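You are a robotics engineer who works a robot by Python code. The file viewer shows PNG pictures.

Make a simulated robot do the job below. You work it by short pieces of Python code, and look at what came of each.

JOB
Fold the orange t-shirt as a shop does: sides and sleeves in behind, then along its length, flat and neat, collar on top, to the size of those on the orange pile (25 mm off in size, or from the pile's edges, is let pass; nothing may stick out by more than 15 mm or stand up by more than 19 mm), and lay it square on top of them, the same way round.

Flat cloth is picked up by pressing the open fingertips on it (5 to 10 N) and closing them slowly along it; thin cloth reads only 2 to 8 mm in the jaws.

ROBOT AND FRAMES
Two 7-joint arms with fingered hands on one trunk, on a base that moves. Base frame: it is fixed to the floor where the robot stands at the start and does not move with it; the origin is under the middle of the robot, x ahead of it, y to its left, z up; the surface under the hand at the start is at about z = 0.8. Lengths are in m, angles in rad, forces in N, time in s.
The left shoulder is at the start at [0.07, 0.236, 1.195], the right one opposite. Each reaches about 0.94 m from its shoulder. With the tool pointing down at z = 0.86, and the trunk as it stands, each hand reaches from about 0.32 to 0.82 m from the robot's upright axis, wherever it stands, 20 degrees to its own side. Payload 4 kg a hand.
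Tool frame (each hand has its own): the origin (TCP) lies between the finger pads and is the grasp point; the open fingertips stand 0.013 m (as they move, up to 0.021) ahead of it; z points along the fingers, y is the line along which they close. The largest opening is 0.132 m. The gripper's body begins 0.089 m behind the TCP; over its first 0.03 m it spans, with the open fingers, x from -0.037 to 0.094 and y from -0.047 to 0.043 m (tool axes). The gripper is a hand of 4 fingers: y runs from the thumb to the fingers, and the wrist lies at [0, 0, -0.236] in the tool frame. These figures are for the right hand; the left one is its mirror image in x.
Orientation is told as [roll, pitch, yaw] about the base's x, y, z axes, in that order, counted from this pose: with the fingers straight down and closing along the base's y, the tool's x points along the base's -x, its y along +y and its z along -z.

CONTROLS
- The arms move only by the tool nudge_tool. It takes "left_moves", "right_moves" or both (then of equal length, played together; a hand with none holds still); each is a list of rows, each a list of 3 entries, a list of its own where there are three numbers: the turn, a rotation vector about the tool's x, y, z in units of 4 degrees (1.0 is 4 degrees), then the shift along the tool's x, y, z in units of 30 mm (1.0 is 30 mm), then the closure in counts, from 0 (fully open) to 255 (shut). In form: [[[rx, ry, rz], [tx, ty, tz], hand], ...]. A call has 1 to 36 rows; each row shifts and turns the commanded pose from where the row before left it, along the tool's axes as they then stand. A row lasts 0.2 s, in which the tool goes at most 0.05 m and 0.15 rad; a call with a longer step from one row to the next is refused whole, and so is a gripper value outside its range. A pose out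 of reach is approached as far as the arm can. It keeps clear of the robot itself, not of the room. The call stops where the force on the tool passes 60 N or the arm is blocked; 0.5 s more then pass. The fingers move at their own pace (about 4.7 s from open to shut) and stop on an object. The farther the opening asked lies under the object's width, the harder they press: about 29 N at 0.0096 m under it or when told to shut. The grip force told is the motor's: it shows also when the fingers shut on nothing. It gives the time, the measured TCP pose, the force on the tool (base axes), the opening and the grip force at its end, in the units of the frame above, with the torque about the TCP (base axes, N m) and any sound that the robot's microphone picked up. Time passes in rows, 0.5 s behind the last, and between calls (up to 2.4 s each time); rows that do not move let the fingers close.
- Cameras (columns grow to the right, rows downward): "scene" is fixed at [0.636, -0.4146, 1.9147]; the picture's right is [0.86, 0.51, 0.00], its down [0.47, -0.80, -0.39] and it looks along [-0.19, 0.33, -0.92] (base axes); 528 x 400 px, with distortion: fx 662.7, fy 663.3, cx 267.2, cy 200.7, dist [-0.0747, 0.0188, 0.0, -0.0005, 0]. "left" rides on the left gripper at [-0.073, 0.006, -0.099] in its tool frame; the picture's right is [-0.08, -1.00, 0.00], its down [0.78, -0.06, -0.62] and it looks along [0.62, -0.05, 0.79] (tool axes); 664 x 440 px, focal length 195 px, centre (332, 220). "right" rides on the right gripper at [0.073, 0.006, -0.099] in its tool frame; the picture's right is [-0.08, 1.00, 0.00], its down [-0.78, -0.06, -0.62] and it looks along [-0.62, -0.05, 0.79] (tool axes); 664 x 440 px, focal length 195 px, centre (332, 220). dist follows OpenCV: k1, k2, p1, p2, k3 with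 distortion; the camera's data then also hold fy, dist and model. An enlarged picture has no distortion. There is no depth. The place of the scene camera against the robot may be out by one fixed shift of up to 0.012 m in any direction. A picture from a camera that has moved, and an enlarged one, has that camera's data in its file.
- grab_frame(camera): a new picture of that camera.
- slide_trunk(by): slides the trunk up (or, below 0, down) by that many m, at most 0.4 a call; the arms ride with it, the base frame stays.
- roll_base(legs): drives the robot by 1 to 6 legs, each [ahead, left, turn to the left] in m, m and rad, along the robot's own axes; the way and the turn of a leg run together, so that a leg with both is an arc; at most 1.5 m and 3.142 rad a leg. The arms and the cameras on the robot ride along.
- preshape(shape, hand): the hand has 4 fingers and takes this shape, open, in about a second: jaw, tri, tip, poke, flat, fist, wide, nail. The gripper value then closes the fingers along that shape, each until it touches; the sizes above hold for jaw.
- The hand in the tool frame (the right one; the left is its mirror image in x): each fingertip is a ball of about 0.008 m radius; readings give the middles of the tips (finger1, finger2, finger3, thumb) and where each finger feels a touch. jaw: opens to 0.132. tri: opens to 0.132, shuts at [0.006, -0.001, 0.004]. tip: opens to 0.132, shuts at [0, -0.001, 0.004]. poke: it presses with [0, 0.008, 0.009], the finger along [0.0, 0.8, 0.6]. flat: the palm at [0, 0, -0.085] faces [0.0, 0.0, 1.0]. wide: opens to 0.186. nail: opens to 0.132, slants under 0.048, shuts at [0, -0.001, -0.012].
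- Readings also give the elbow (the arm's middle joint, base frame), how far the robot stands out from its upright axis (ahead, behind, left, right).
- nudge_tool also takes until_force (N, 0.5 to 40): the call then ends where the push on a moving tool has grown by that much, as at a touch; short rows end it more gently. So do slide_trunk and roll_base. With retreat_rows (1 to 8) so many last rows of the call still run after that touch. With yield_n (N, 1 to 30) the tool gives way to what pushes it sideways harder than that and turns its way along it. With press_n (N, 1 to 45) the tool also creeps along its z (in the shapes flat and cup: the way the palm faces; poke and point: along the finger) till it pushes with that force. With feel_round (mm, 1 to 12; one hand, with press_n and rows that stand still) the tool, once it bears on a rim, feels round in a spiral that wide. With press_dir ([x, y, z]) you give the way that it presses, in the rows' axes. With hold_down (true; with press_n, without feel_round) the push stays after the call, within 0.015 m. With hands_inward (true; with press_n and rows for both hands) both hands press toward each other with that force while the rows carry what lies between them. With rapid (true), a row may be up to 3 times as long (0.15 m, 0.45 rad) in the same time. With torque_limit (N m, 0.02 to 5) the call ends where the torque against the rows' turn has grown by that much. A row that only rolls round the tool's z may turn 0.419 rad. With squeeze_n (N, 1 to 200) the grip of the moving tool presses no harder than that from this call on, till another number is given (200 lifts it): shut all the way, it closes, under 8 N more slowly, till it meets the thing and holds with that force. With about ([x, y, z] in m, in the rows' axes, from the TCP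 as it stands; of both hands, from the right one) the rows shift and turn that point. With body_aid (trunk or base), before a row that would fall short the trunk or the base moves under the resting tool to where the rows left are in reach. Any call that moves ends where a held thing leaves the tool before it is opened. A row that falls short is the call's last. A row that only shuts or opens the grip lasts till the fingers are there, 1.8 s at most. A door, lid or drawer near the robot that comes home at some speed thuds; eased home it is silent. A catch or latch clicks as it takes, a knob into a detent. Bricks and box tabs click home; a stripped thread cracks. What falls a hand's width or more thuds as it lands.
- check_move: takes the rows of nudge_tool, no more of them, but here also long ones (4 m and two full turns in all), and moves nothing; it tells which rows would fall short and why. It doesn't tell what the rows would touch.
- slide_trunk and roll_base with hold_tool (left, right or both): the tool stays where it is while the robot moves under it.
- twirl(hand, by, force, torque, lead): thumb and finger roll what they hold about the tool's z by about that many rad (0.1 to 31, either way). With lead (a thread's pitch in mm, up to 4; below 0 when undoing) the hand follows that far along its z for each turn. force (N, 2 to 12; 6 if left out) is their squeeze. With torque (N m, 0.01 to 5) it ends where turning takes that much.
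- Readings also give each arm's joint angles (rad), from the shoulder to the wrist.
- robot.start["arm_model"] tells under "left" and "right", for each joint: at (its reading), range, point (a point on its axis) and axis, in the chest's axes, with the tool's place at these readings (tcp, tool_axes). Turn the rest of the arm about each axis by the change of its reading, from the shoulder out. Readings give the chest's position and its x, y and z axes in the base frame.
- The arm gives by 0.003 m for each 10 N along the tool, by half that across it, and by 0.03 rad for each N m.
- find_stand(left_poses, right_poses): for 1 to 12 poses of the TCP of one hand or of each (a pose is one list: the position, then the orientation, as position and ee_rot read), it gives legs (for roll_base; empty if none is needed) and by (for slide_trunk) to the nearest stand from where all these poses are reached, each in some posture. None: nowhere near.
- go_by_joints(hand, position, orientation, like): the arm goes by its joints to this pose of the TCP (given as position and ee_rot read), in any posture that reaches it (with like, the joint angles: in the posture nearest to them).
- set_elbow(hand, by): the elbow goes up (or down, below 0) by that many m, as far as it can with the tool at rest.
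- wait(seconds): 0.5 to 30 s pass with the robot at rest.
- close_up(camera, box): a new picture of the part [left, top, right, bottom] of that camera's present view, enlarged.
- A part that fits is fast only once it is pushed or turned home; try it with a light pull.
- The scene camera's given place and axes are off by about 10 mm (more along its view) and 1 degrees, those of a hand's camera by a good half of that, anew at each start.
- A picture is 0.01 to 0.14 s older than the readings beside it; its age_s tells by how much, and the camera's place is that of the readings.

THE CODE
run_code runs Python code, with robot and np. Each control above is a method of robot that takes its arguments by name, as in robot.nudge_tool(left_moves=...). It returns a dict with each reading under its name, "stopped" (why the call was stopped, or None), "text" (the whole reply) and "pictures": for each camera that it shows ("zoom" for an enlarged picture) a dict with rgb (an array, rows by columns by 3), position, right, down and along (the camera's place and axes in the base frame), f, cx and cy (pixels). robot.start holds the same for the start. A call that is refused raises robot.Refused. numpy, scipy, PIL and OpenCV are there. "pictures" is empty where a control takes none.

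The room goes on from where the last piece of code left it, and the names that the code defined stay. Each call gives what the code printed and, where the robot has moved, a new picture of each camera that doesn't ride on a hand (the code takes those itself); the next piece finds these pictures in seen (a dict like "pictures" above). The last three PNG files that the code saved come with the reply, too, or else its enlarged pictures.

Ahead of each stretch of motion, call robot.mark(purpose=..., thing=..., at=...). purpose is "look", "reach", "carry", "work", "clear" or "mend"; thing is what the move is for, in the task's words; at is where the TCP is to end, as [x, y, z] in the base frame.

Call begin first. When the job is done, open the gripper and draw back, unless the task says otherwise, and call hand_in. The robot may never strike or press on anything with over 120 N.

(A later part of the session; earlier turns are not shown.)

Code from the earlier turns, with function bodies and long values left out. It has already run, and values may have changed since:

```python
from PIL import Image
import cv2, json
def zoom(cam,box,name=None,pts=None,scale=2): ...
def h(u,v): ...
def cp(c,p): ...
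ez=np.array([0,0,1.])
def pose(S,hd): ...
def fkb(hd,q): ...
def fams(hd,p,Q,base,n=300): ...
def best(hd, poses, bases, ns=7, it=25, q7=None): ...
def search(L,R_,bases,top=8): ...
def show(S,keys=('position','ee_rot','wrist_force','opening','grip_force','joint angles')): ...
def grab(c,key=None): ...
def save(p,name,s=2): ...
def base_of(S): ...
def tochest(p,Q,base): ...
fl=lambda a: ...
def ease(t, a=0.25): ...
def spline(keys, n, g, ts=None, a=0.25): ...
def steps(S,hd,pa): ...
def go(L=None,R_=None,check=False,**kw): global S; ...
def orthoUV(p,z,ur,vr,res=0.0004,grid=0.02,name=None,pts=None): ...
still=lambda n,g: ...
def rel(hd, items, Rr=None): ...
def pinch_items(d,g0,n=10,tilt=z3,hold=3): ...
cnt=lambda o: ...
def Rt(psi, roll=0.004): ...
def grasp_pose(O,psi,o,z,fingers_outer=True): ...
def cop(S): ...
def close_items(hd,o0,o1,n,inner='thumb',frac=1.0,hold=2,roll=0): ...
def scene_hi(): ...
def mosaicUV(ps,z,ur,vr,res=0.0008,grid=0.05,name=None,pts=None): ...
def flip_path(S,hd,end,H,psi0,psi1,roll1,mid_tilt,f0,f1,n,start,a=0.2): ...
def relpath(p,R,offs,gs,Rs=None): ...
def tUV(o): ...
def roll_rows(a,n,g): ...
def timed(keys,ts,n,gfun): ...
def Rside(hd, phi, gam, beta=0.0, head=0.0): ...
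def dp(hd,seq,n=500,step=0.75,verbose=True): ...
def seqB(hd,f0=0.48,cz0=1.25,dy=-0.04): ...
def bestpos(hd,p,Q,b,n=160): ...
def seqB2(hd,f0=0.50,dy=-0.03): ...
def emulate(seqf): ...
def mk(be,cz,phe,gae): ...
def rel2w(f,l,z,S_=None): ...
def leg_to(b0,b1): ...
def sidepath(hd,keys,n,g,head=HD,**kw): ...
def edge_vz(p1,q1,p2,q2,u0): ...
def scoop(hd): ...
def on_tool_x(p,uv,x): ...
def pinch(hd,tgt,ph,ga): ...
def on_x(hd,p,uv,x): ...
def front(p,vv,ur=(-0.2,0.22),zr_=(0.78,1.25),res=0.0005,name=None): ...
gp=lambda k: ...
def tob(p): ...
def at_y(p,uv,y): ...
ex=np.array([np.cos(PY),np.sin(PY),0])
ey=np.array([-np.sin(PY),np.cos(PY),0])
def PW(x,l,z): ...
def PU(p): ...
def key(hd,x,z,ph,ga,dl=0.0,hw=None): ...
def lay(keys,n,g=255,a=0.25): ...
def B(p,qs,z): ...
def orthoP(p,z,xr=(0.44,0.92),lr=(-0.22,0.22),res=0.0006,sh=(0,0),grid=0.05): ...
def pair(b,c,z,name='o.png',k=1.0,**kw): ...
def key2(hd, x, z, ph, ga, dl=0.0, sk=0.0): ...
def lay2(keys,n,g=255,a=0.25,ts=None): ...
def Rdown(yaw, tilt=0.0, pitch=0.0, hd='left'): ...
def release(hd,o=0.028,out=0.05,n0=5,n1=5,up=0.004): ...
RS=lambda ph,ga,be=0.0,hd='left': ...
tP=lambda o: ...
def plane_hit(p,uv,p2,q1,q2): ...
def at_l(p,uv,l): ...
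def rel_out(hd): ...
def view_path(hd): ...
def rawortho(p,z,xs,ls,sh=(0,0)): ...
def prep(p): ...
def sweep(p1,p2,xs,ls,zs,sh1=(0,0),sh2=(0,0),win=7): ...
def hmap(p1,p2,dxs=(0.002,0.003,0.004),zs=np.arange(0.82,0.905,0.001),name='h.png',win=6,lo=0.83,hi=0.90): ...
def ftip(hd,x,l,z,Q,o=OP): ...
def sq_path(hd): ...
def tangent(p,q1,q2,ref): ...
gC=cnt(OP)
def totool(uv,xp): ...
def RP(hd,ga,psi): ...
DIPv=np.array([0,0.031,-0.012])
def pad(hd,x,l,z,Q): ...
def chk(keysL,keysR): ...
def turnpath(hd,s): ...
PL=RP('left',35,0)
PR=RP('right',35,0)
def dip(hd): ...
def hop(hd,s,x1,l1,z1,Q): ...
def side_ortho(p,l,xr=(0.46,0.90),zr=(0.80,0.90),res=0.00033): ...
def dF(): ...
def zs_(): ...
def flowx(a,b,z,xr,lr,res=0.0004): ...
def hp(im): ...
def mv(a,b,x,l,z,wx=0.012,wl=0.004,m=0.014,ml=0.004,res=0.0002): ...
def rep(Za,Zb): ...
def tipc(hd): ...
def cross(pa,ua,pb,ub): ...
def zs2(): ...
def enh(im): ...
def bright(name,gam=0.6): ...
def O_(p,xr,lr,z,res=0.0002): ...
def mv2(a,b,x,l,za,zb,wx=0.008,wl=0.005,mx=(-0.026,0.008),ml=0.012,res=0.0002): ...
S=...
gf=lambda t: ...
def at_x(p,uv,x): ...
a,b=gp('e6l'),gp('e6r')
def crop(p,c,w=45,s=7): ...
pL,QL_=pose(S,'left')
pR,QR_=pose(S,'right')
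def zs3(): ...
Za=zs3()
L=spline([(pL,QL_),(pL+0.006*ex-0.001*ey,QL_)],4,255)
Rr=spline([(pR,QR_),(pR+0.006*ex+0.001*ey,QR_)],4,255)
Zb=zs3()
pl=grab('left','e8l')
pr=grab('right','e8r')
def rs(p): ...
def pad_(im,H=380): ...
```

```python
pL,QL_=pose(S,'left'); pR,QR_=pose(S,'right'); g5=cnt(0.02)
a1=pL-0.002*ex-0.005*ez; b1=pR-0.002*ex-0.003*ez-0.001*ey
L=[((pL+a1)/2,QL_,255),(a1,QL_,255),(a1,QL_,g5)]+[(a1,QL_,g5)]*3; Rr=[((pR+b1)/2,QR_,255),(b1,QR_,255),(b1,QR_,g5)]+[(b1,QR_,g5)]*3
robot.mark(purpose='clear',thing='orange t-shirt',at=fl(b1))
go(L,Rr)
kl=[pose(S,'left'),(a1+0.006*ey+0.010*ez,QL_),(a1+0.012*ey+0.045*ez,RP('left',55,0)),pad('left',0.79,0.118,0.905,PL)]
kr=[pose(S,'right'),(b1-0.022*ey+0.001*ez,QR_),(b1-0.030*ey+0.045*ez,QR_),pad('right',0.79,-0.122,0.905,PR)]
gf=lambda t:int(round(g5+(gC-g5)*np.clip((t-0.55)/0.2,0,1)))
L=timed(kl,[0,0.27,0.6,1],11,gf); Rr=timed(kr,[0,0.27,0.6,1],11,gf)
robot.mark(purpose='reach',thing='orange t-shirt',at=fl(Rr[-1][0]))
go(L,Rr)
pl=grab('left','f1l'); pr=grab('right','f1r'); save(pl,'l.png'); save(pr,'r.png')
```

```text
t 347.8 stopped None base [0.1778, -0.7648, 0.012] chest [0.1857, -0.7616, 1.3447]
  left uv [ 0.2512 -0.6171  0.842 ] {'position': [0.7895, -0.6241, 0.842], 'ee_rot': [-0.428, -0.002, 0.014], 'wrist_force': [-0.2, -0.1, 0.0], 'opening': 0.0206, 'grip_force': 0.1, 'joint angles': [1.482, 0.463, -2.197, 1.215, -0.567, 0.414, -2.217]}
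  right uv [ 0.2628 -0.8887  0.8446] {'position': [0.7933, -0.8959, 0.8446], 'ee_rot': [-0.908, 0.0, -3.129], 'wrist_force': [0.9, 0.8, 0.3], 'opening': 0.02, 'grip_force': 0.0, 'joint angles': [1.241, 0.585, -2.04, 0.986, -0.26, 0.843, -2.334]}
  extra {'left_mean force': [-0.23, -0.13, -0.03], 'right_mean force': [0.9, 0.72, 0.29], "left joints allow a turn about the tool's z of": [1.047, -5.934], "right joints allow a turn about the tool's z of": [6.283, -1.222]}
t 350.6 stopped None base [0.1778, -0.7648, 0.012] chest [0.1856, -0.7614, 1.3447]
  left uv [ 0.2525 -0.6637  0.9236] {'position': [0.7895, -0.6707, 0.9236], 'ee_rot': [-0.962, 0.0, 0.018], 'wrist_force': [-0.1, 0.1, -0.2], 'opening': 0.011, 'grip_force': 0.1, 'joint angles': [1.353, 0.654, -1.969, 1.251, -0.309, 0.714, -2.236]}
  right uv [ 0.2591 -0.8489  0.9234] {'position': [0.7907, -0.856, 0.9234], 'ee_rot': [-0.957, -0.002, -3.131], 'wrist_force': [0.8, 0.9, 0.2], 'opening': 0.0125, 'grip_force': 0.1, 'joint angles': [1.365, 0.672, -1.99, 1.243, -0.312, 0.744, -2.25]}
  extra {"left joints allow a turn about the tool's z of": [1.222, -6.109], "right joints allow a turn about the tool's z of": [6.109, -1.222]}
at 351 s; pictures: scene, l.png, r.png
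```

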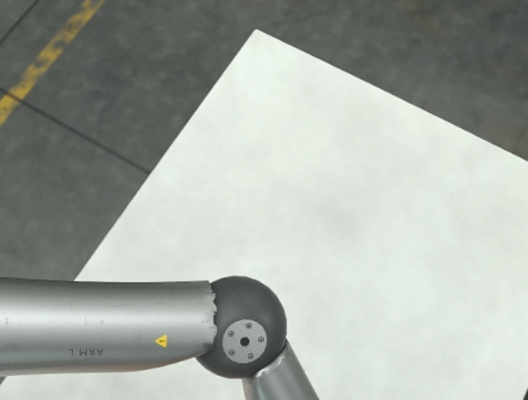

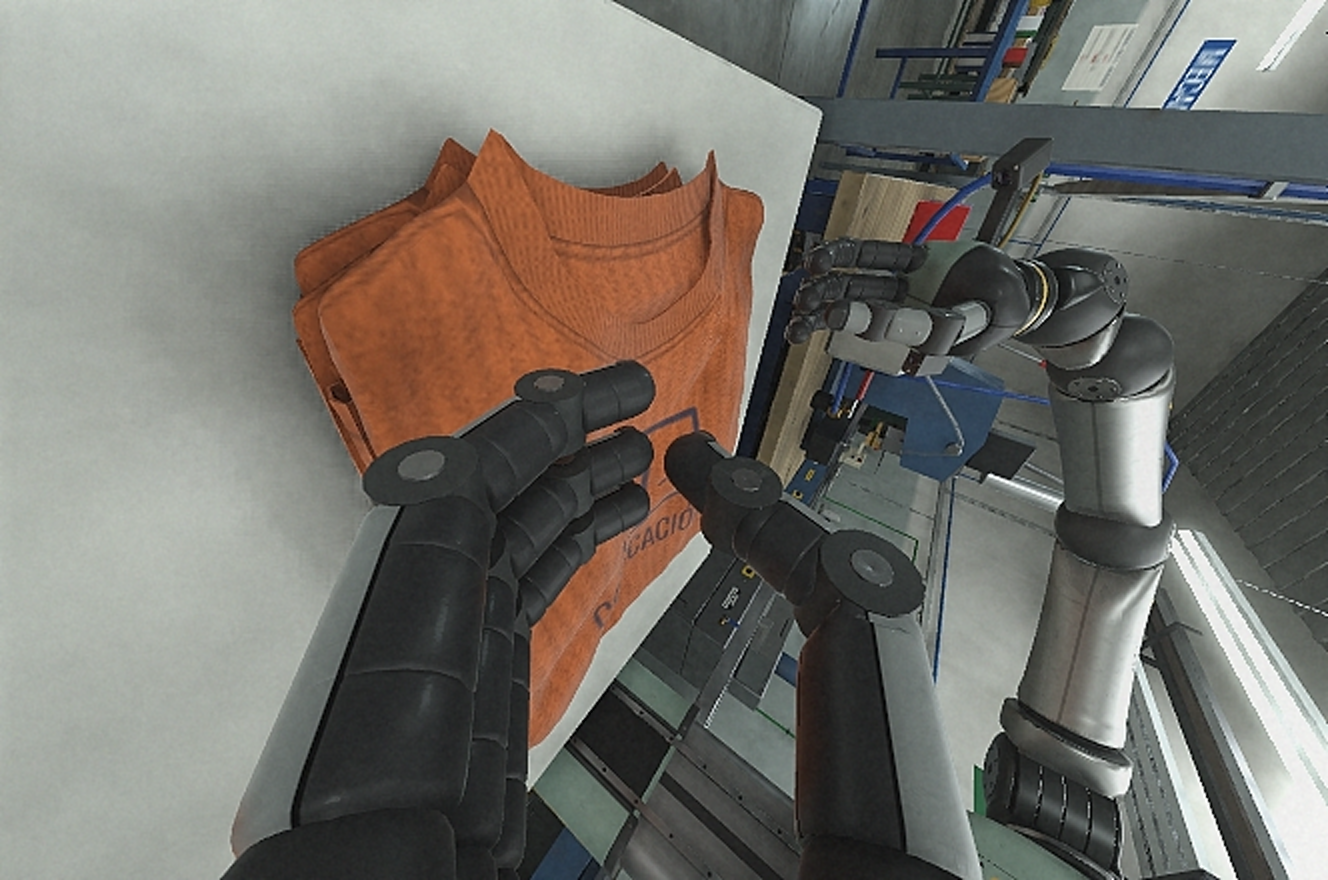

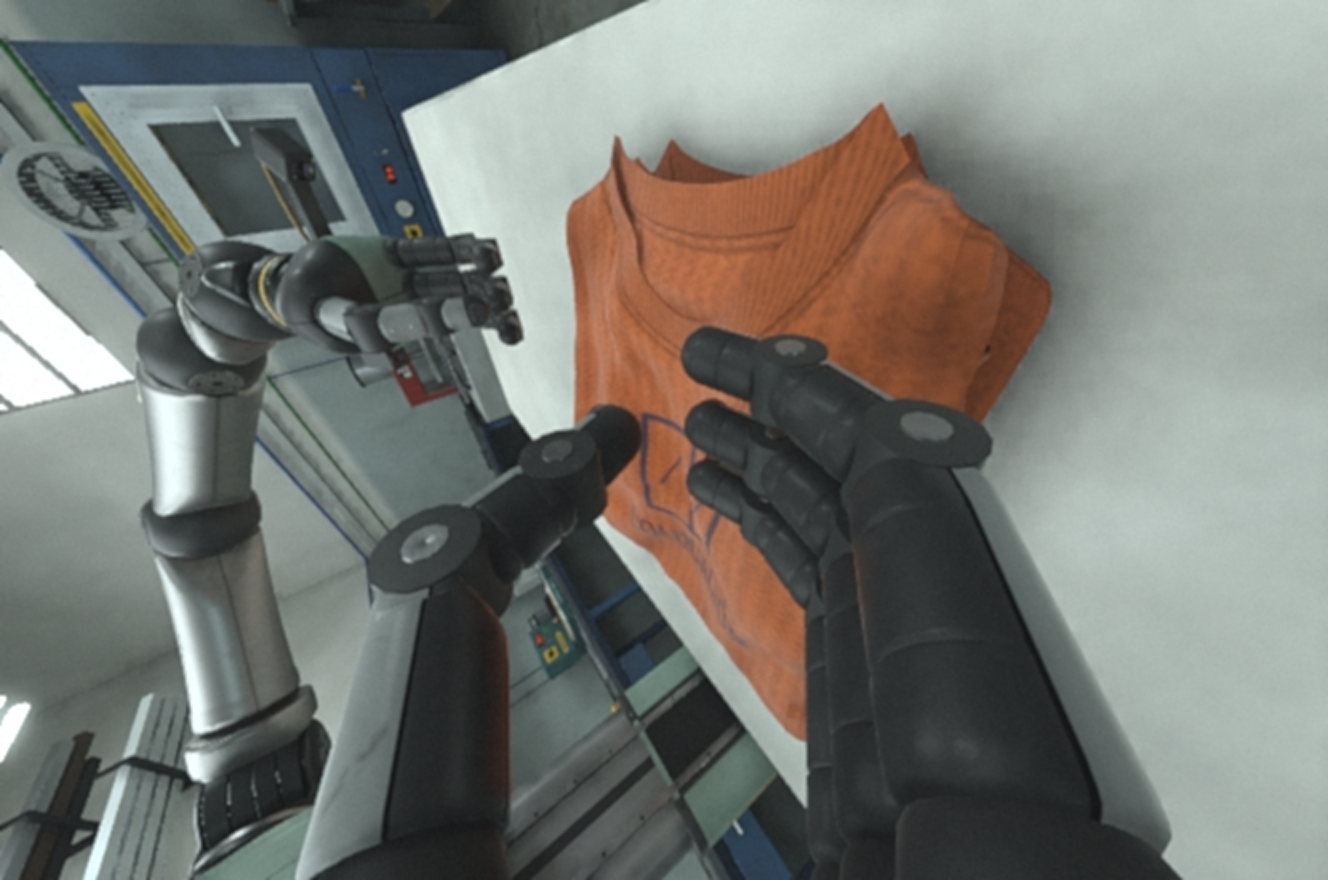

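```python
print('my L tip',tP([(pl,h(491,129)),(pr,h(616,136))]))
print('my R tip',tP([(pl,h(712,150)),(pr,h(882,103))]))
print('L shoulder',tP([(pl,h(320,305)),(pr,h(568,212))]),'R shoulder',tP([(pl,h(763,200)),(pr,h(1005,250))]))
print('hem L',B(pl,[(332,388)],0.828),'hem R',B(pr,[(988,350)],0.83))
def pats(hd,s,Q,spots,hold=1):
    # spots: (x,l,z_press,z_hover,slant_l,slant_x); the hand goes from its present pose over each, presses, and rises to the next
    out=[]; p,_=pose(S,hd); cur=PU(p+pose(S,hd)[1]@DIPv)
    for x,l,zp,zh,sl,sx in spots:
        top=np.array([x-sx,l+s*sl,zh]); low=np.array([x,l,zp])
        if cur[2]<zh-0.012:
            pts=[[cur[0],cur[1],cur[2]+0.35*(zh-cur[2])],[cur[0]+0.15*(top[0]-cur[0]),cur[1]+0.15*(top[1]-cur[1]),zh-0.006],[cur[0]+0.6*(top[0]-cur[0]),cur[1]+0.6*(top[1]-cur[1]),zh],[top[0],top[1],zh-0.004]]
        else: pts=[(cur+top)/2,[top[0],top[1],zh-0.006]]
        pts+=[top+0.5*(low-top),top+0.85*(low-top),low]+[low]*hold
        out+=[(*pad(hd,*q,Q),gC) for q in pts]; cur=low
    return out
F0={hd:np.array(S[hd+'_wrist_force']) for hd in('left','right')}
L=pats('left',1,PL,[(0.79,0.118,0.834,0.89,0.0,0),(0.73,0.118,0.838,0.89,0.0,0)]); Rr=pats('right',-1,PR,[(0.79,-0.120,0.836,0.89,0.002,0),(0.73,-0.120,0.839,0.89,0.006,0)])
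robot.mark(purpose='work',thing='orange t-shirt',at=fl(Rr[-1][0]))
go(L,Rr); dF()
pl=grab('left','f2l'); pr=grab('right','f2r'); save(pl,'l.png'); save(pr,'r.png')
```

```text
my L tip (array([0.863 , 0.0699, 0.835 ]), [array([1.7, 9.6]), array([-0.7, -5.6])])
my R tip (array([ 0.8635, -0.0834,  0.8295]), [array([-0.3,  2.3]), array([ 1.1, -4.9])])
L shoulder (array([0.8232, 0.1349, 0.8441]), [array([ 7.1, 12.1]), array([ 0.2, -5. ])]) R shoulder (array([ 0.8358, -0.1348,  0.8469]), [array([0. , 3.3]), array([ 4.9, -9.5])])
hem L [(0.8, 0.138)] hem R [(0.8, -0.136)]
t 353.9 stopped None base [0.1778, -0.7649, 0.012] chest [0.1845, -0.7614, 1.3448]
  left uv [ 0.1909 -0.6663  0.8573] {'position': [0.7278, -0.6715, 0.8573], 'ee_rot': [-0.96, 0.002, 0.009], 'wrist_force': [-0.3, -0.1, 2.1], 'opening': 0.0113, 'grip_force': 0.2, 'joint angles': [1.225, 0.695, -1.995, 1.332, -0.225, 0.62, -2.307]}
  right uv [ 0.1995 -0.8499  0.8586] {'position': [0.7311, -0.8553, 0.8586], 'ee_rot': [-0.962, 0.004, -3.124], 'wrist_force': [0.6, 0.3, 3.7], 'opening': 0.0125, 'grip_force': 0.1, 'joint angles': [1.236, 0.714, -2.009, 1.323, -0.222, 0.649, -2.321]}
  extra {"left joints allow a turn about the tool's z of": [1.047, -6.109], "right joints allow a turn about the tool's z of": [6.109, -1.047]}
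dip [0.7291 0.1185 0.8388] [ 0.7301 -0.1205  0.84  ] dF [array([-0.2, -0.2,  2.3]), array([-0.2, -0.6,  3.5])]
at 355 s; pictures: scene, l.png, r.png
```

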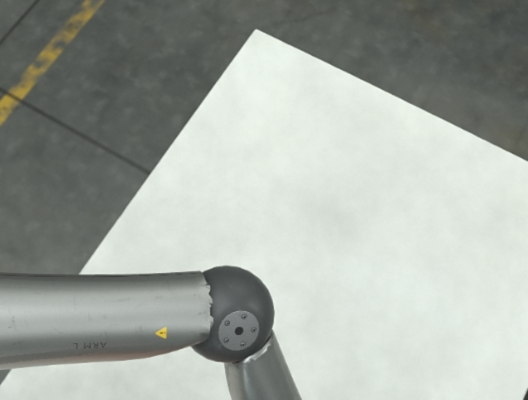

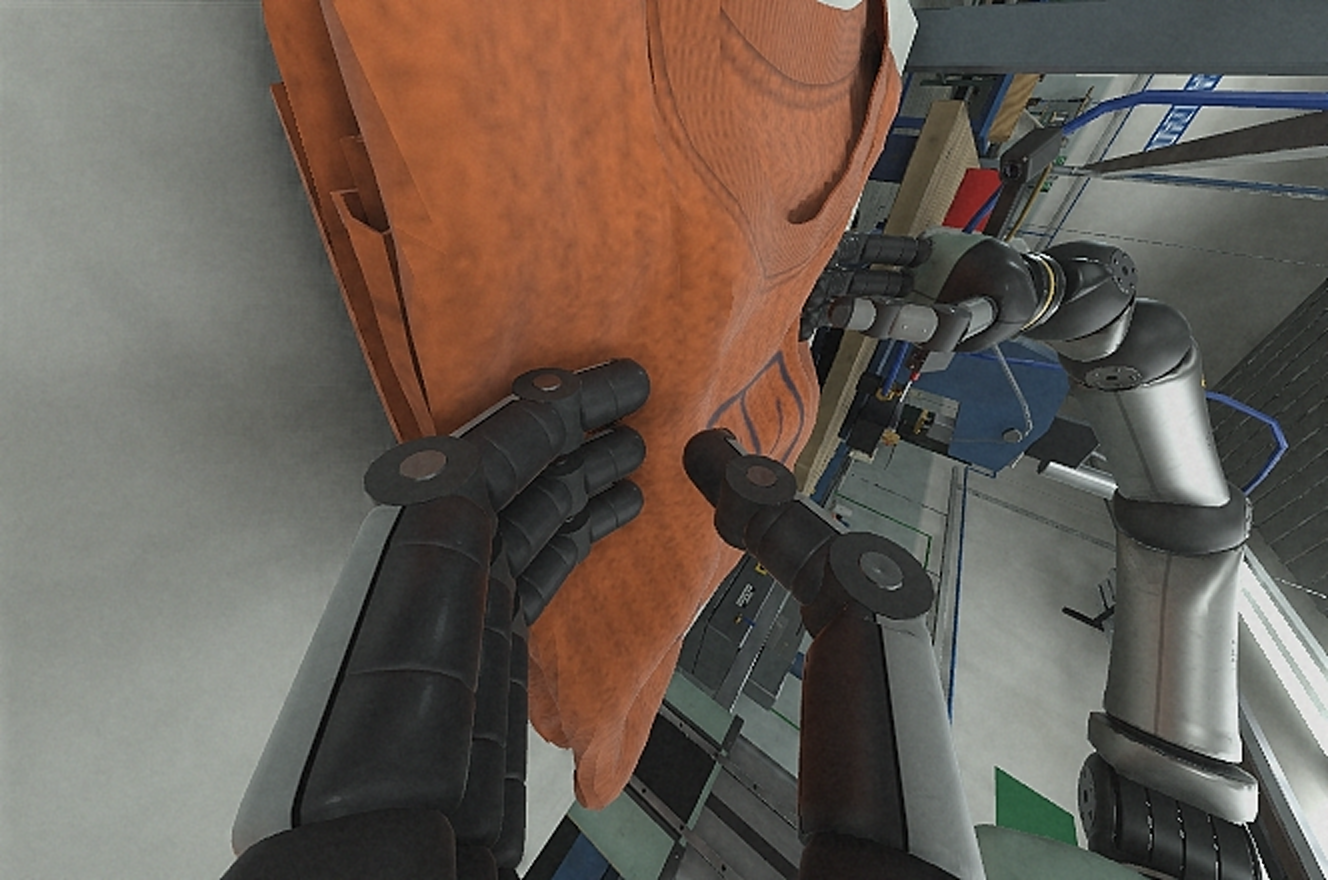

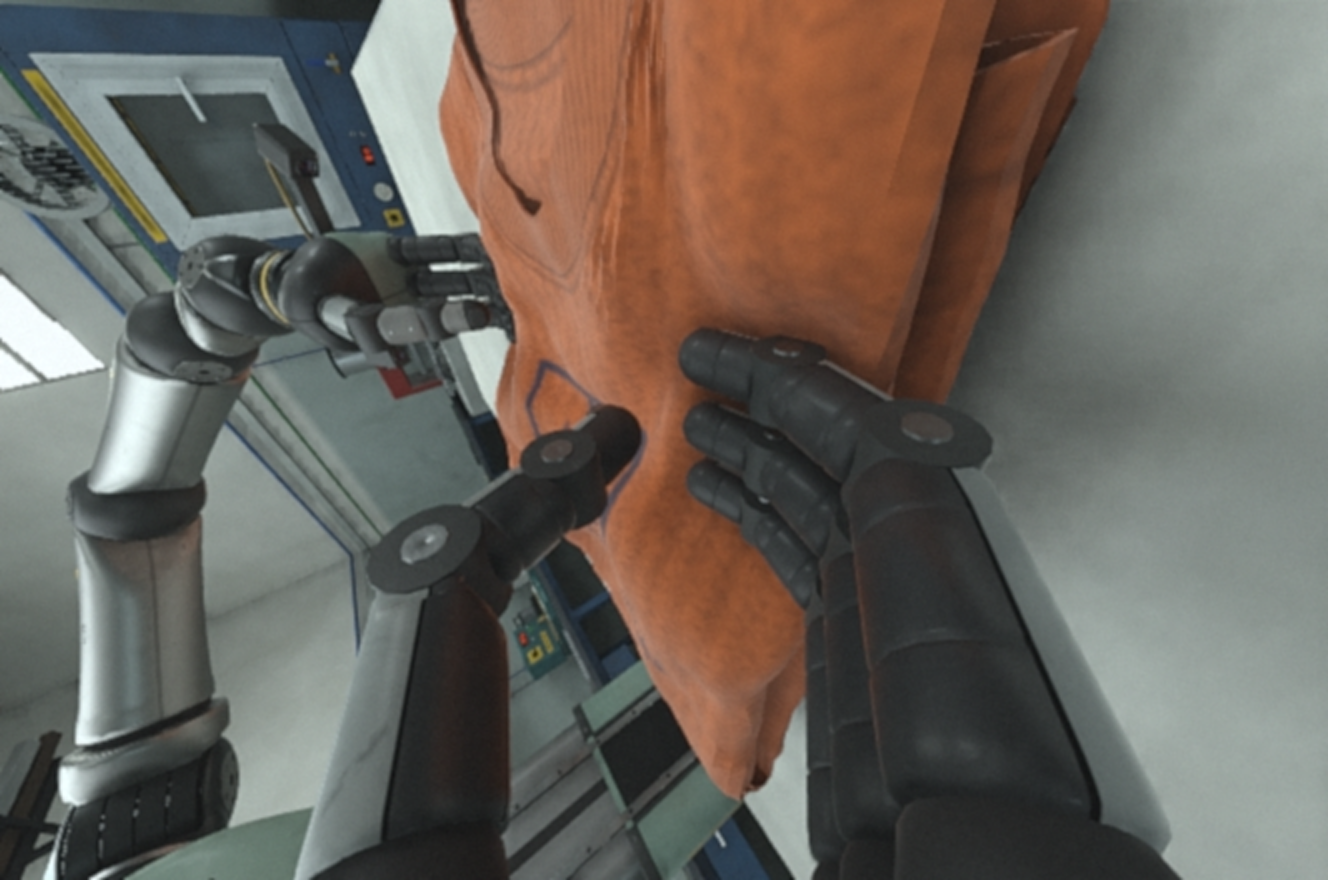

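```python
def pats2(hd,s,Q,first,spots,last):
    d=dip(hd); out=[]
    if first: out=[(*pad(hd,d[0],d[1],first,Q),gC)]*2
    pa=pats(hd,s,Q,spots); out+=pa
    if last:
        x,l,z=spots[-1][:3]; X,Lq,Z=last
        out+=[(*pad(hd,*q,Q),gC) for q in([x,l,z+0.3*(Z-z)],[x+0.1*(X-x),l+0.1*(Lq-l),z+0.7*(Z-z)],[x+0.55*(X-x),l+0.55*(Lq-l),Z-0.004],[X,Lq,Z])]
    return out
L=pats2('left',1,PL,0.833,[(0.672,0.118,0.833,0.90,0.003,0),(0.614,0.118,0.833,0.90,0.005,0)],(0.555,0.125,0.915))
Rr=pats2('right',-1,PR,0.837,[(0.672,-0.119,0.837,0.89,0.008,0),(0.614,-0.118,0.837,0.89,0.008,0)],(0.555,-0.125,0.915))
robot.mark(purpose='work',thing='orange t-shirt',at=fl(Rr[-1][0]))
go(L,Rr); dF()
pl=grab('left','f3l'); pr=grab('right','f3r'); save(pl,'l.png'); save(pr,'r.png')
```

```text
t 361.2 stopped None base [0.1778, -0.7648, 0.012] chest [0.183, -0.7615, 1.3454]
  left uv [ 0.0165 -0.6668  0.9332] {'position': [0.5535, -0.667, 0.9332], 'ee_rot': [-0.96, 0.0, 0.011], 'wrist_force': [0.1, 0.0, -0.2], 'opening': 0.0119, 'grip_force': 0.0, 'joint angles': [1.293, 1.121, -2.044, 2.075, -0.276, 0.251, -2.368]}
  right uv [ 0.0242 -0.8606  0.9337] {'position': [0.5556, -0.8609, 0.9337], 'ee_rot': [-0.96, -0.004, -3.133], 'wrist_force': [0.9, 0.6, 0.1], 'opening': 0.013, 'grip_force': 0.0, 'joint angles': [1.337, 1.143, -2.094, 2.07, -0.265, 0.284, -2.374]}
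  extra {"left joints allow a turn about the tool's z of": [0.698, -5.411], "right joints allow a turn about the tool's z of": [5.411, -0.698]}
dip [0.5548 0.1252 0.9147] [ 0.5541 -0.1239  0.9152] dF [array([ 0.2, -0.1,  0. ]), array([ 0.1, -0.3, -0.1])]
at 361 s; pictures: scene, l.png, r.png
```

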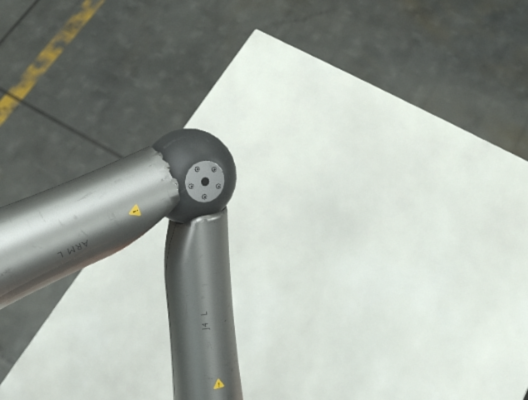

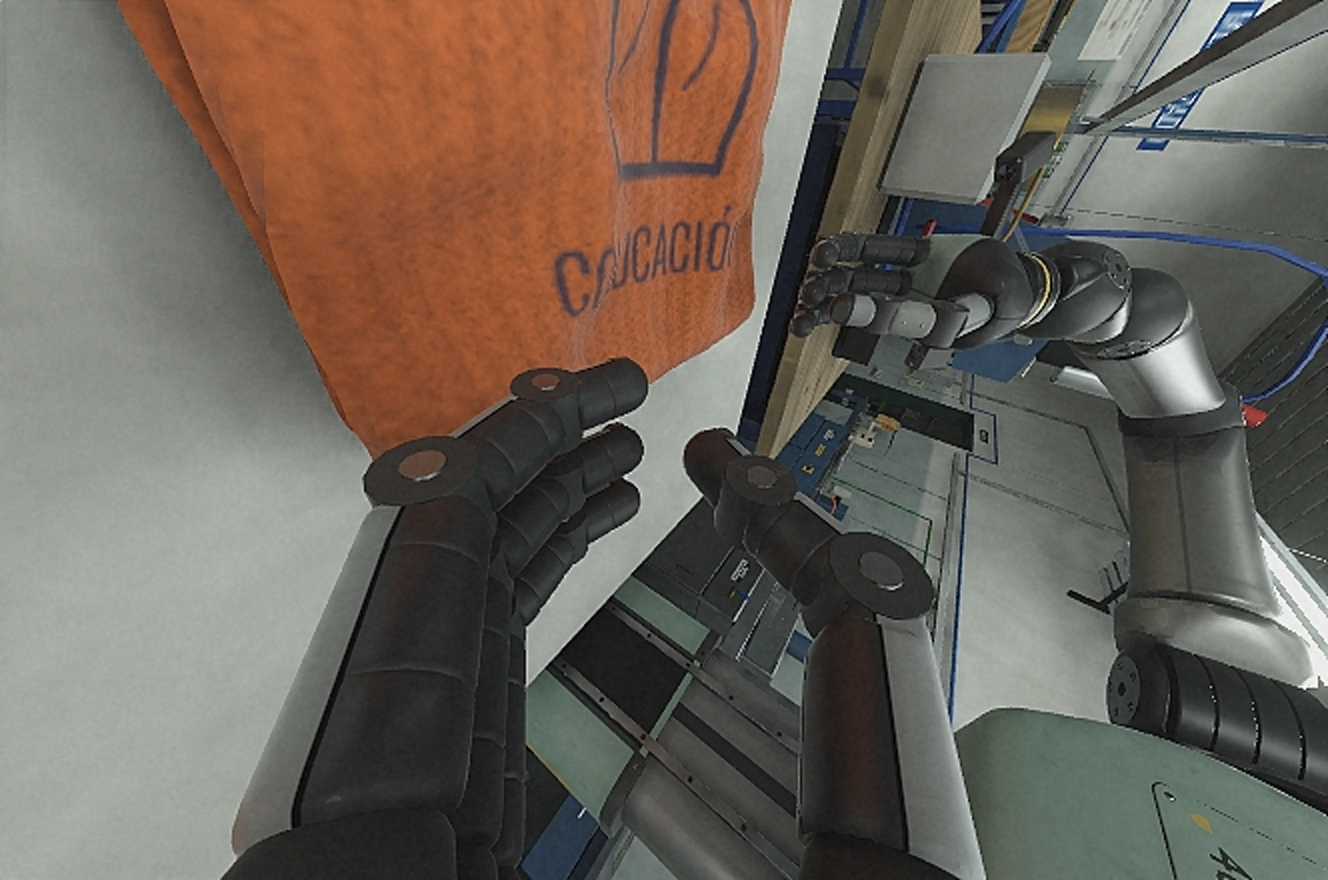

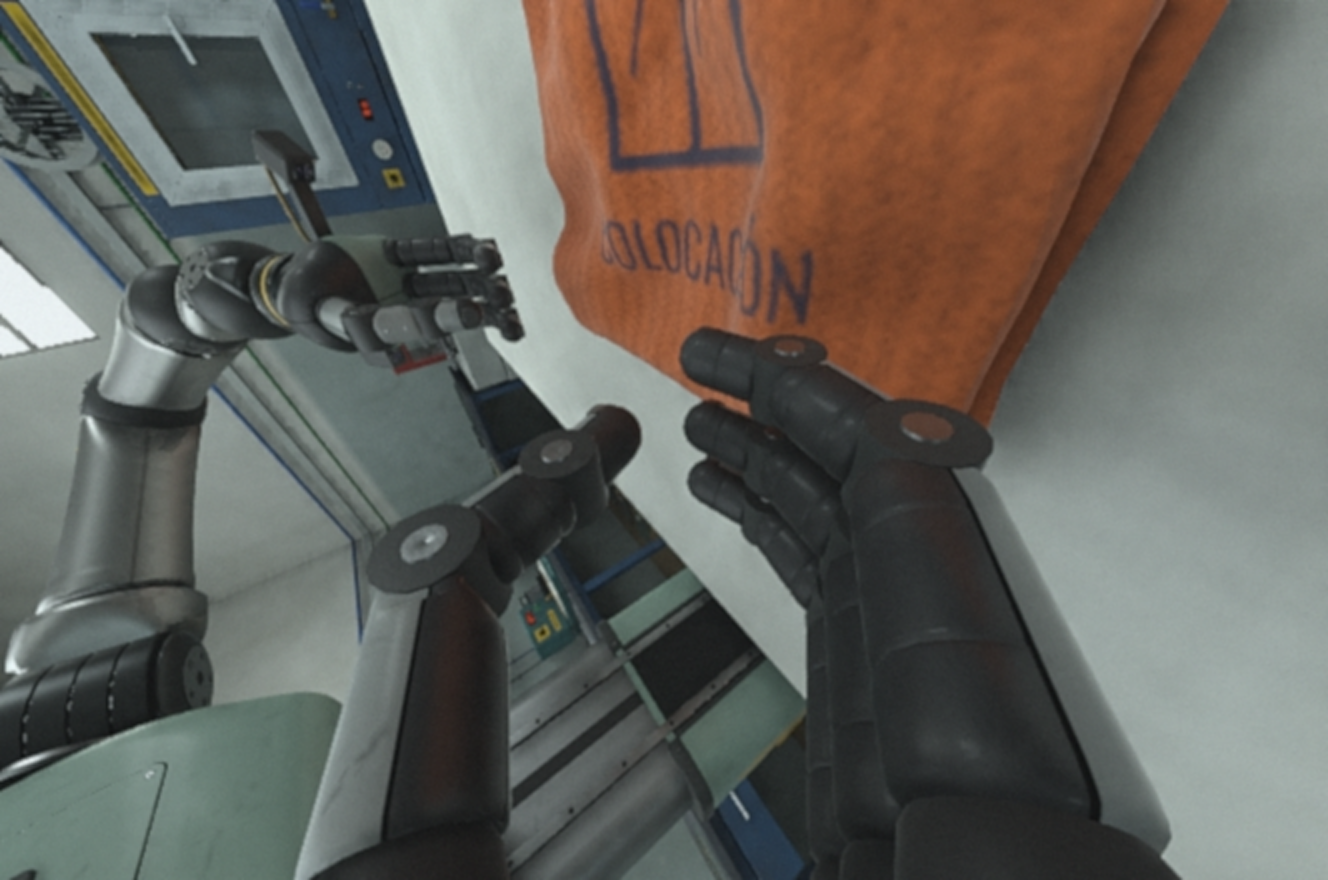

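```python
print(PU(pl['position']),PU(pr['position']))
kw=dict(xr=(0.46,0.70),lr=(-0.19,0.19),res=0.00056,grid=0.02)
top=np.hstack([orthoP(pl,0.85,**kw),orthoP(pr,0.85,**kw)])
kw=dict(zr=(0.82,0.91),xr=(0.46,0.68))
bot=np.hstack([side_ortho(pl,-0.13,**kw),side_ortho(pr,0.13,**kw)])
bot=np.pad(bot,((0,0),(0,max(0,top.shape[1]-bot.shape[1])),(0,0)))[:,:top.shape[1]]
Image.fromarray(np.vstack([top,bot])).save('o.png')
print('logo BL',tP([(pl,h(622,175)),(pr,h(615,165))]),'BM',tP([(pl,h(655,170)),(pr,h(697,158))]),'BR',tP([(pl,h(719,171)),(pr,h(759,155))]))
```

```text
[0.6343 0.1745 0.9809] [ 0.6275 -0.1742  0.9813]
logo BL (array([0.6165, 0.0371, 0.8655]), [array([0.5, 6.4]), array([-0.2, -5. ])]) BM (array([ 0.6167, -0.0072,  0.8484]), [array([0.1, 4.1]), array([ 0.2, -4.6])]) BR (array([ 0.6176, -0.0535,  0.8575]), [array([-0.1,  2.5]), array([ 0.5, -3.9])])
at 361 s; pictures: o.png
```

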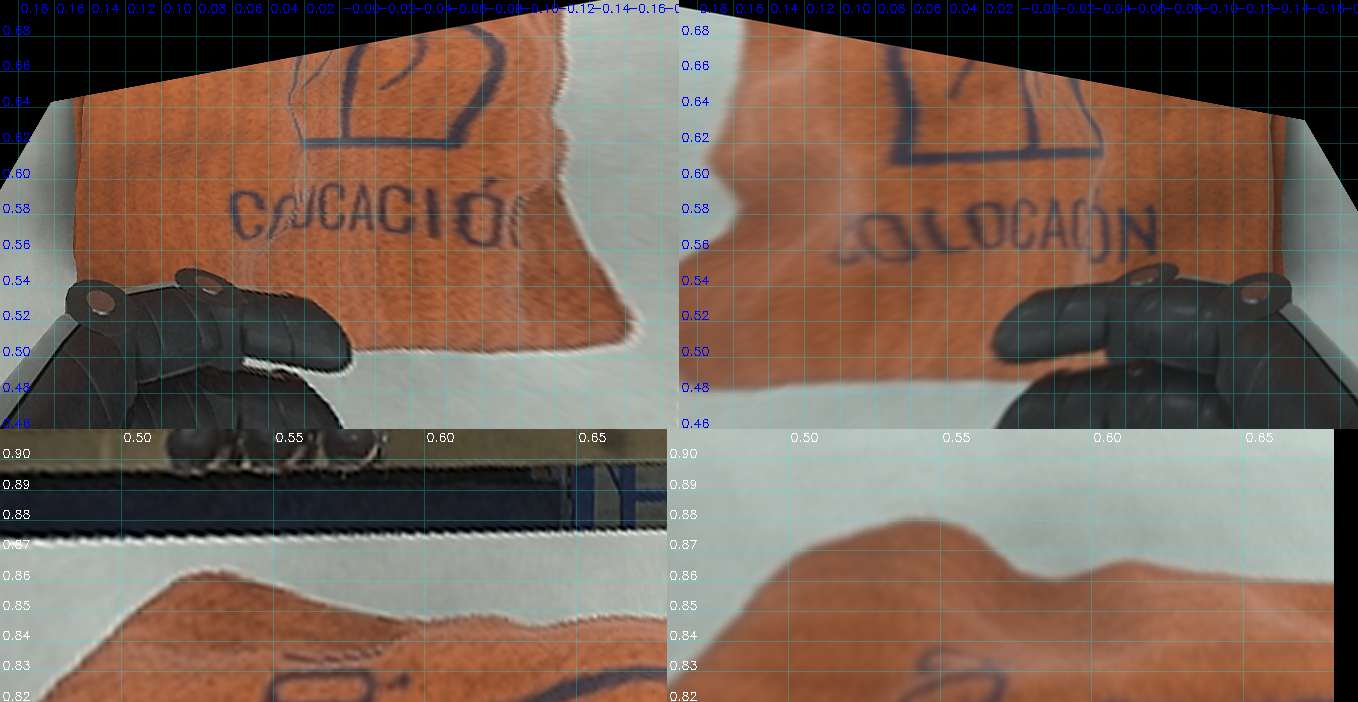

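```python
L=pats2('left',1,PL,None,[(0.533,0.116,0.836,0.905,0.007,0.005)],None)
Rr=pats2('right',-1,PR,None,[(0.533,-0.117,0.837,0.895,0.008,0.005)],None)
robot.mark(purpose='work',thing='orange t-shirt',at=fl(Rr[-1][0]))
go(L,Rr); dF()
pl=grab('left','f4l'); pr=grab('right','f4r'); save(pl,'l.png'); save(pr,'r.png')
for la,lb in((0.055,-0.062),(0.06,-0.068)):
    chk([pad('left',0.533,0.11,0.89,PL),pad('left',0.54,la,0.89,PL),pad('left',0.54,la,0.837,PL),pad('left',0.76,la,0.837,PL)],[pad('right',0.533,-0.11,0.89,PR),pad('right',0.54,lb,0.89,PR),pad('right',0.54,lb,0.837,PR),pad('right',0.76,lb,0.837,PR)])
```

```text
t 362.8 stopped None base [0.1778, -0.7648, 0.012] chest [0.183, -0.7616, 1.3451]
  left uv [-0.004  -0.6776  0.8542] {'position': [0.5327, -0.6772, 0.8542], 'ee_rot': [-0.958, 0.0, 0.018], 'wrist_force': [-0.4, 0.2, 2.5], 'opening': 0.0116, 'grip_force': 0.2, 'joint angles': [1.127, 1.002, -2.105, 1.93, -0.115, 0.23, -2.461]}
  right uv [ 0.0024 -0.8546  0.8561] {'position': [0.534, -0.8543, 0.8561], 'ee_rot': [-0.958, 0.0, -3.129], 'wrist_force': [0.3, 0.1, 3.5], 'opening': 0.0128, 'grip_force': 0.0, 'joint angles': [1.178, 1.025, -2.164, 1.929, -0.103, 0.271, -2.47]}
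  extra {"left joints allow a turn about the tool's z of": [0.698, -5.585], "right joints allow a turn about the tool's z of": [5.585, -0.524]}
dip [0.5337 0.1154 0.8357] [ 0.5328 -0.117   0.8376] dF [array([-0.3,  0.1,  2.7]), array([-0.5, -0.8,  3.3])]
every row is in reach
every row is in reach
at 363 s; pictures: scene, l.png, r.png
```

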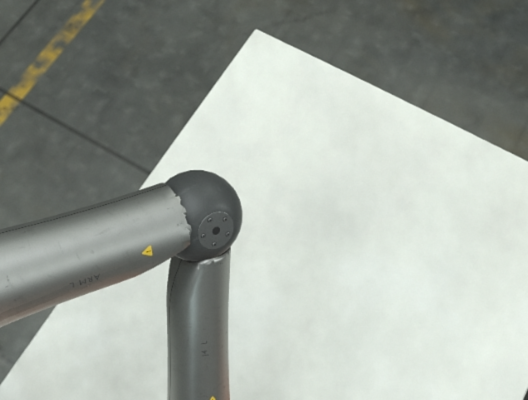

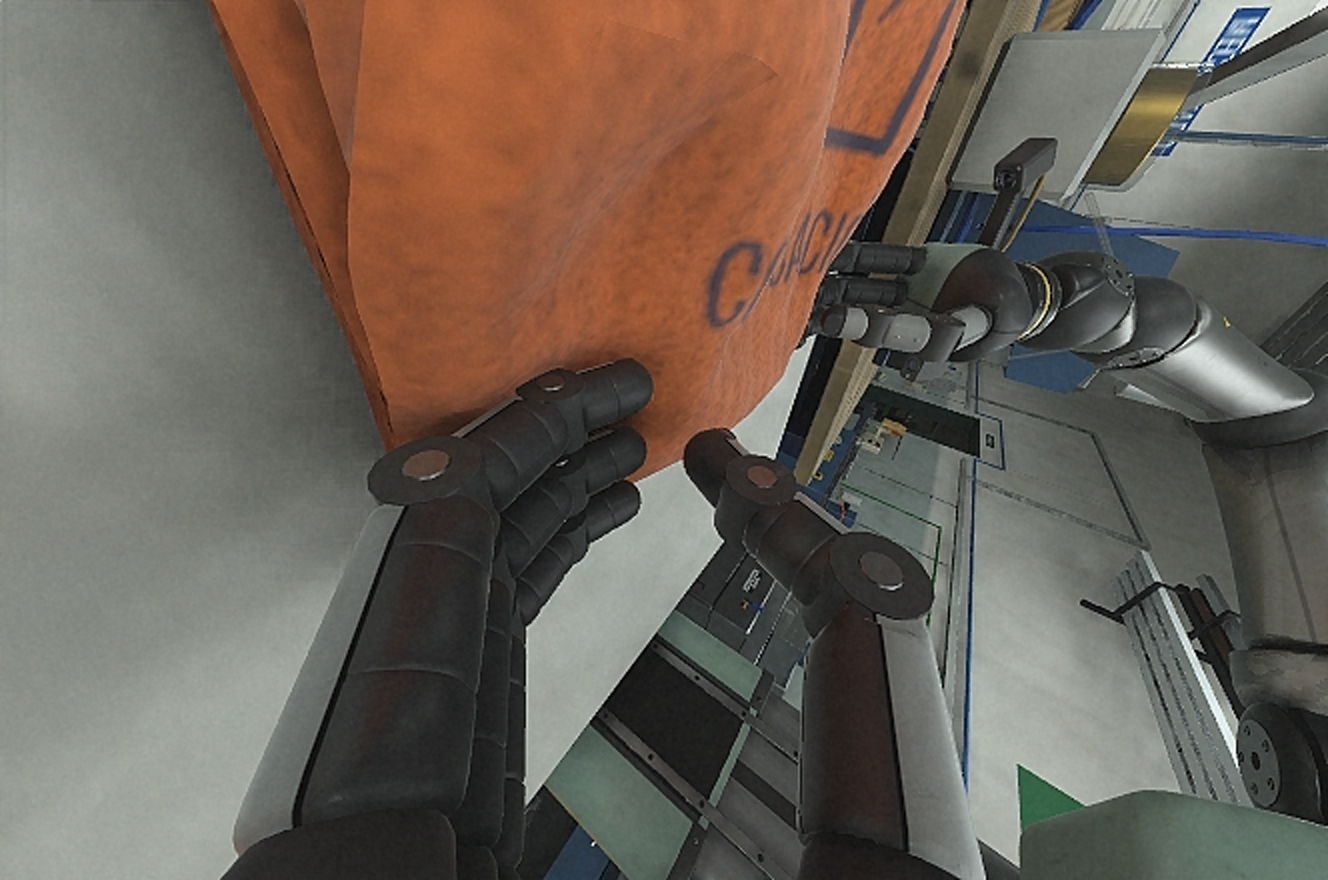

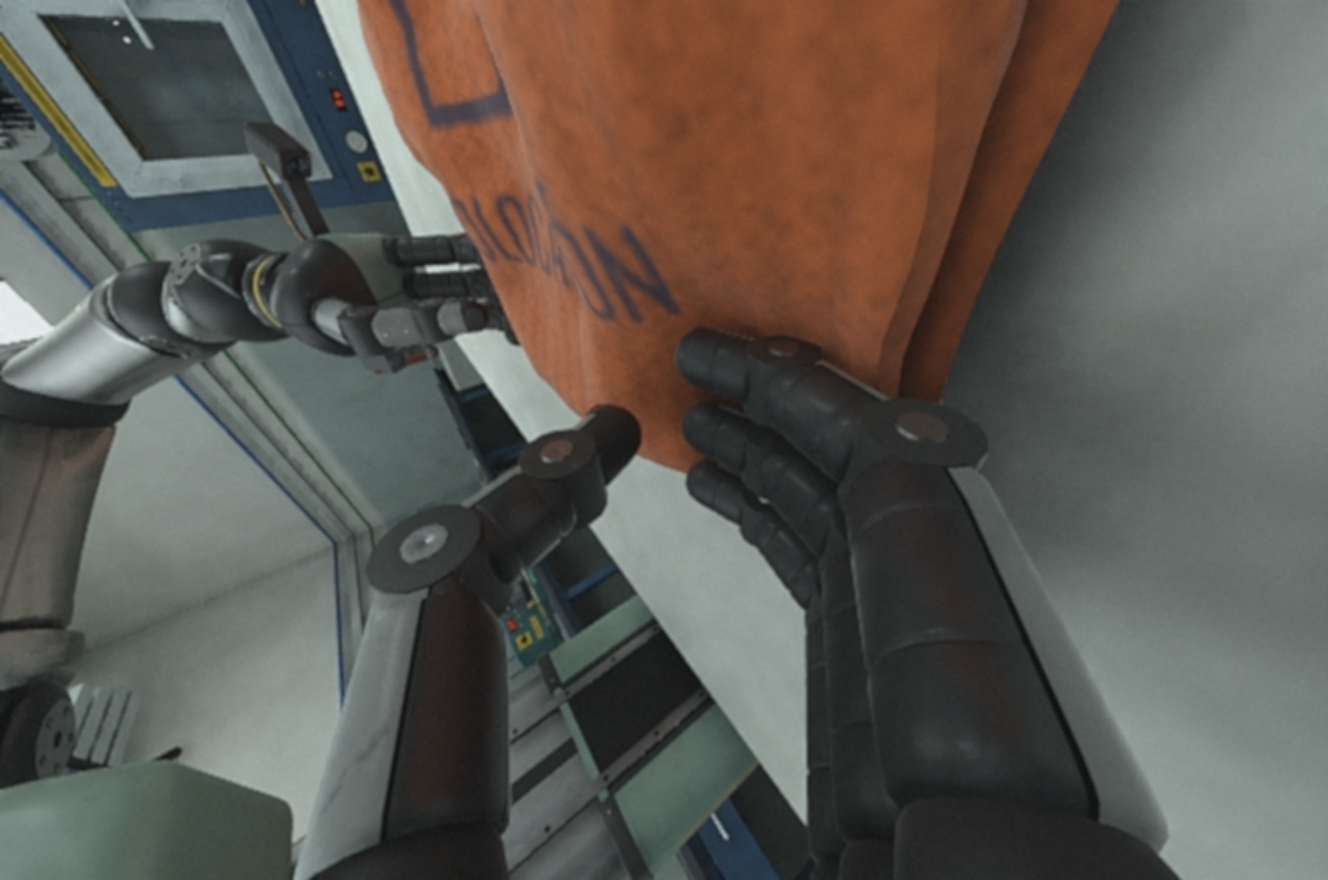

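```python
L=pats2('left',1,PL,0.832,[(0.538,0.060,0.835,0.888,0.0,0.003),(0.598,0.060,0.835,0.888,0.0,0),(0.658,0.060,0.835,0.888,0.0,0)],None)
Rr=pats2('right',-1,PR,0.835,[(0.538,-0.066,0.836,0.888,0.0,0.003),(0.598,-0.066,0.836,0.888,0.0,0),(0.658,-0.066,0.836,0.888,0.0,0)],None)
robot.mark(purpose='work',thing='orange t-shirt',at=fl(Rr[-1][0]))
go(L,Rr); dF()
pl=grab('left','f5l'); pr=grab('right','f5r'); save(pl,'l.png'); save(pr,'r.png')
```

```text
t 368.6 stopped None base [0.1778, -0.7649, 0.012] chest [0.1834, -0.7617, 1.3449]
  left uv [ 0.1221 -0.7282  0.8541] {'position': [0.6573, -0.7314, 0.8541], 'ee_rot': [-0.958, -0.002, 0.009], 'wrist_force': [0.5, -0.8, 4.0], 'opening': 0.011, 'grip_force': 0.0, 'joint angles': [1.18, 0.723, -1.991, 1.593, -0.188, 0.363, -2.295]}
  right uv [ 0.1259 -0.7972  0.8561] {'position': [0.6591, -0.8005, 0.8561], 'ee_rot': [-0.953, 0.003, -3.126], 'wrist_force': [0.6, 0.4, 7.7], 'opening': 0.0122, 'grip_force': 0.1, 'joint angles': [1.218, 0.749, -2.044, 1.597, -0.164, 0.396, -2.292]}
  extra {"left joints allow a turn about the tool's z of": [1.047, -5.934], "right joints allow a turn about the tool's z of": [5.934, -0.873]}
dip [0.6579 0.0595 0.8356] [ 0.6587 -0.065   0.8378] dF [array([ 0.6, -0.9,  4.2]), array([-0.2, -0.5,  7.5])]
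at 370 s; pictures: scene, l.png, r.png
```

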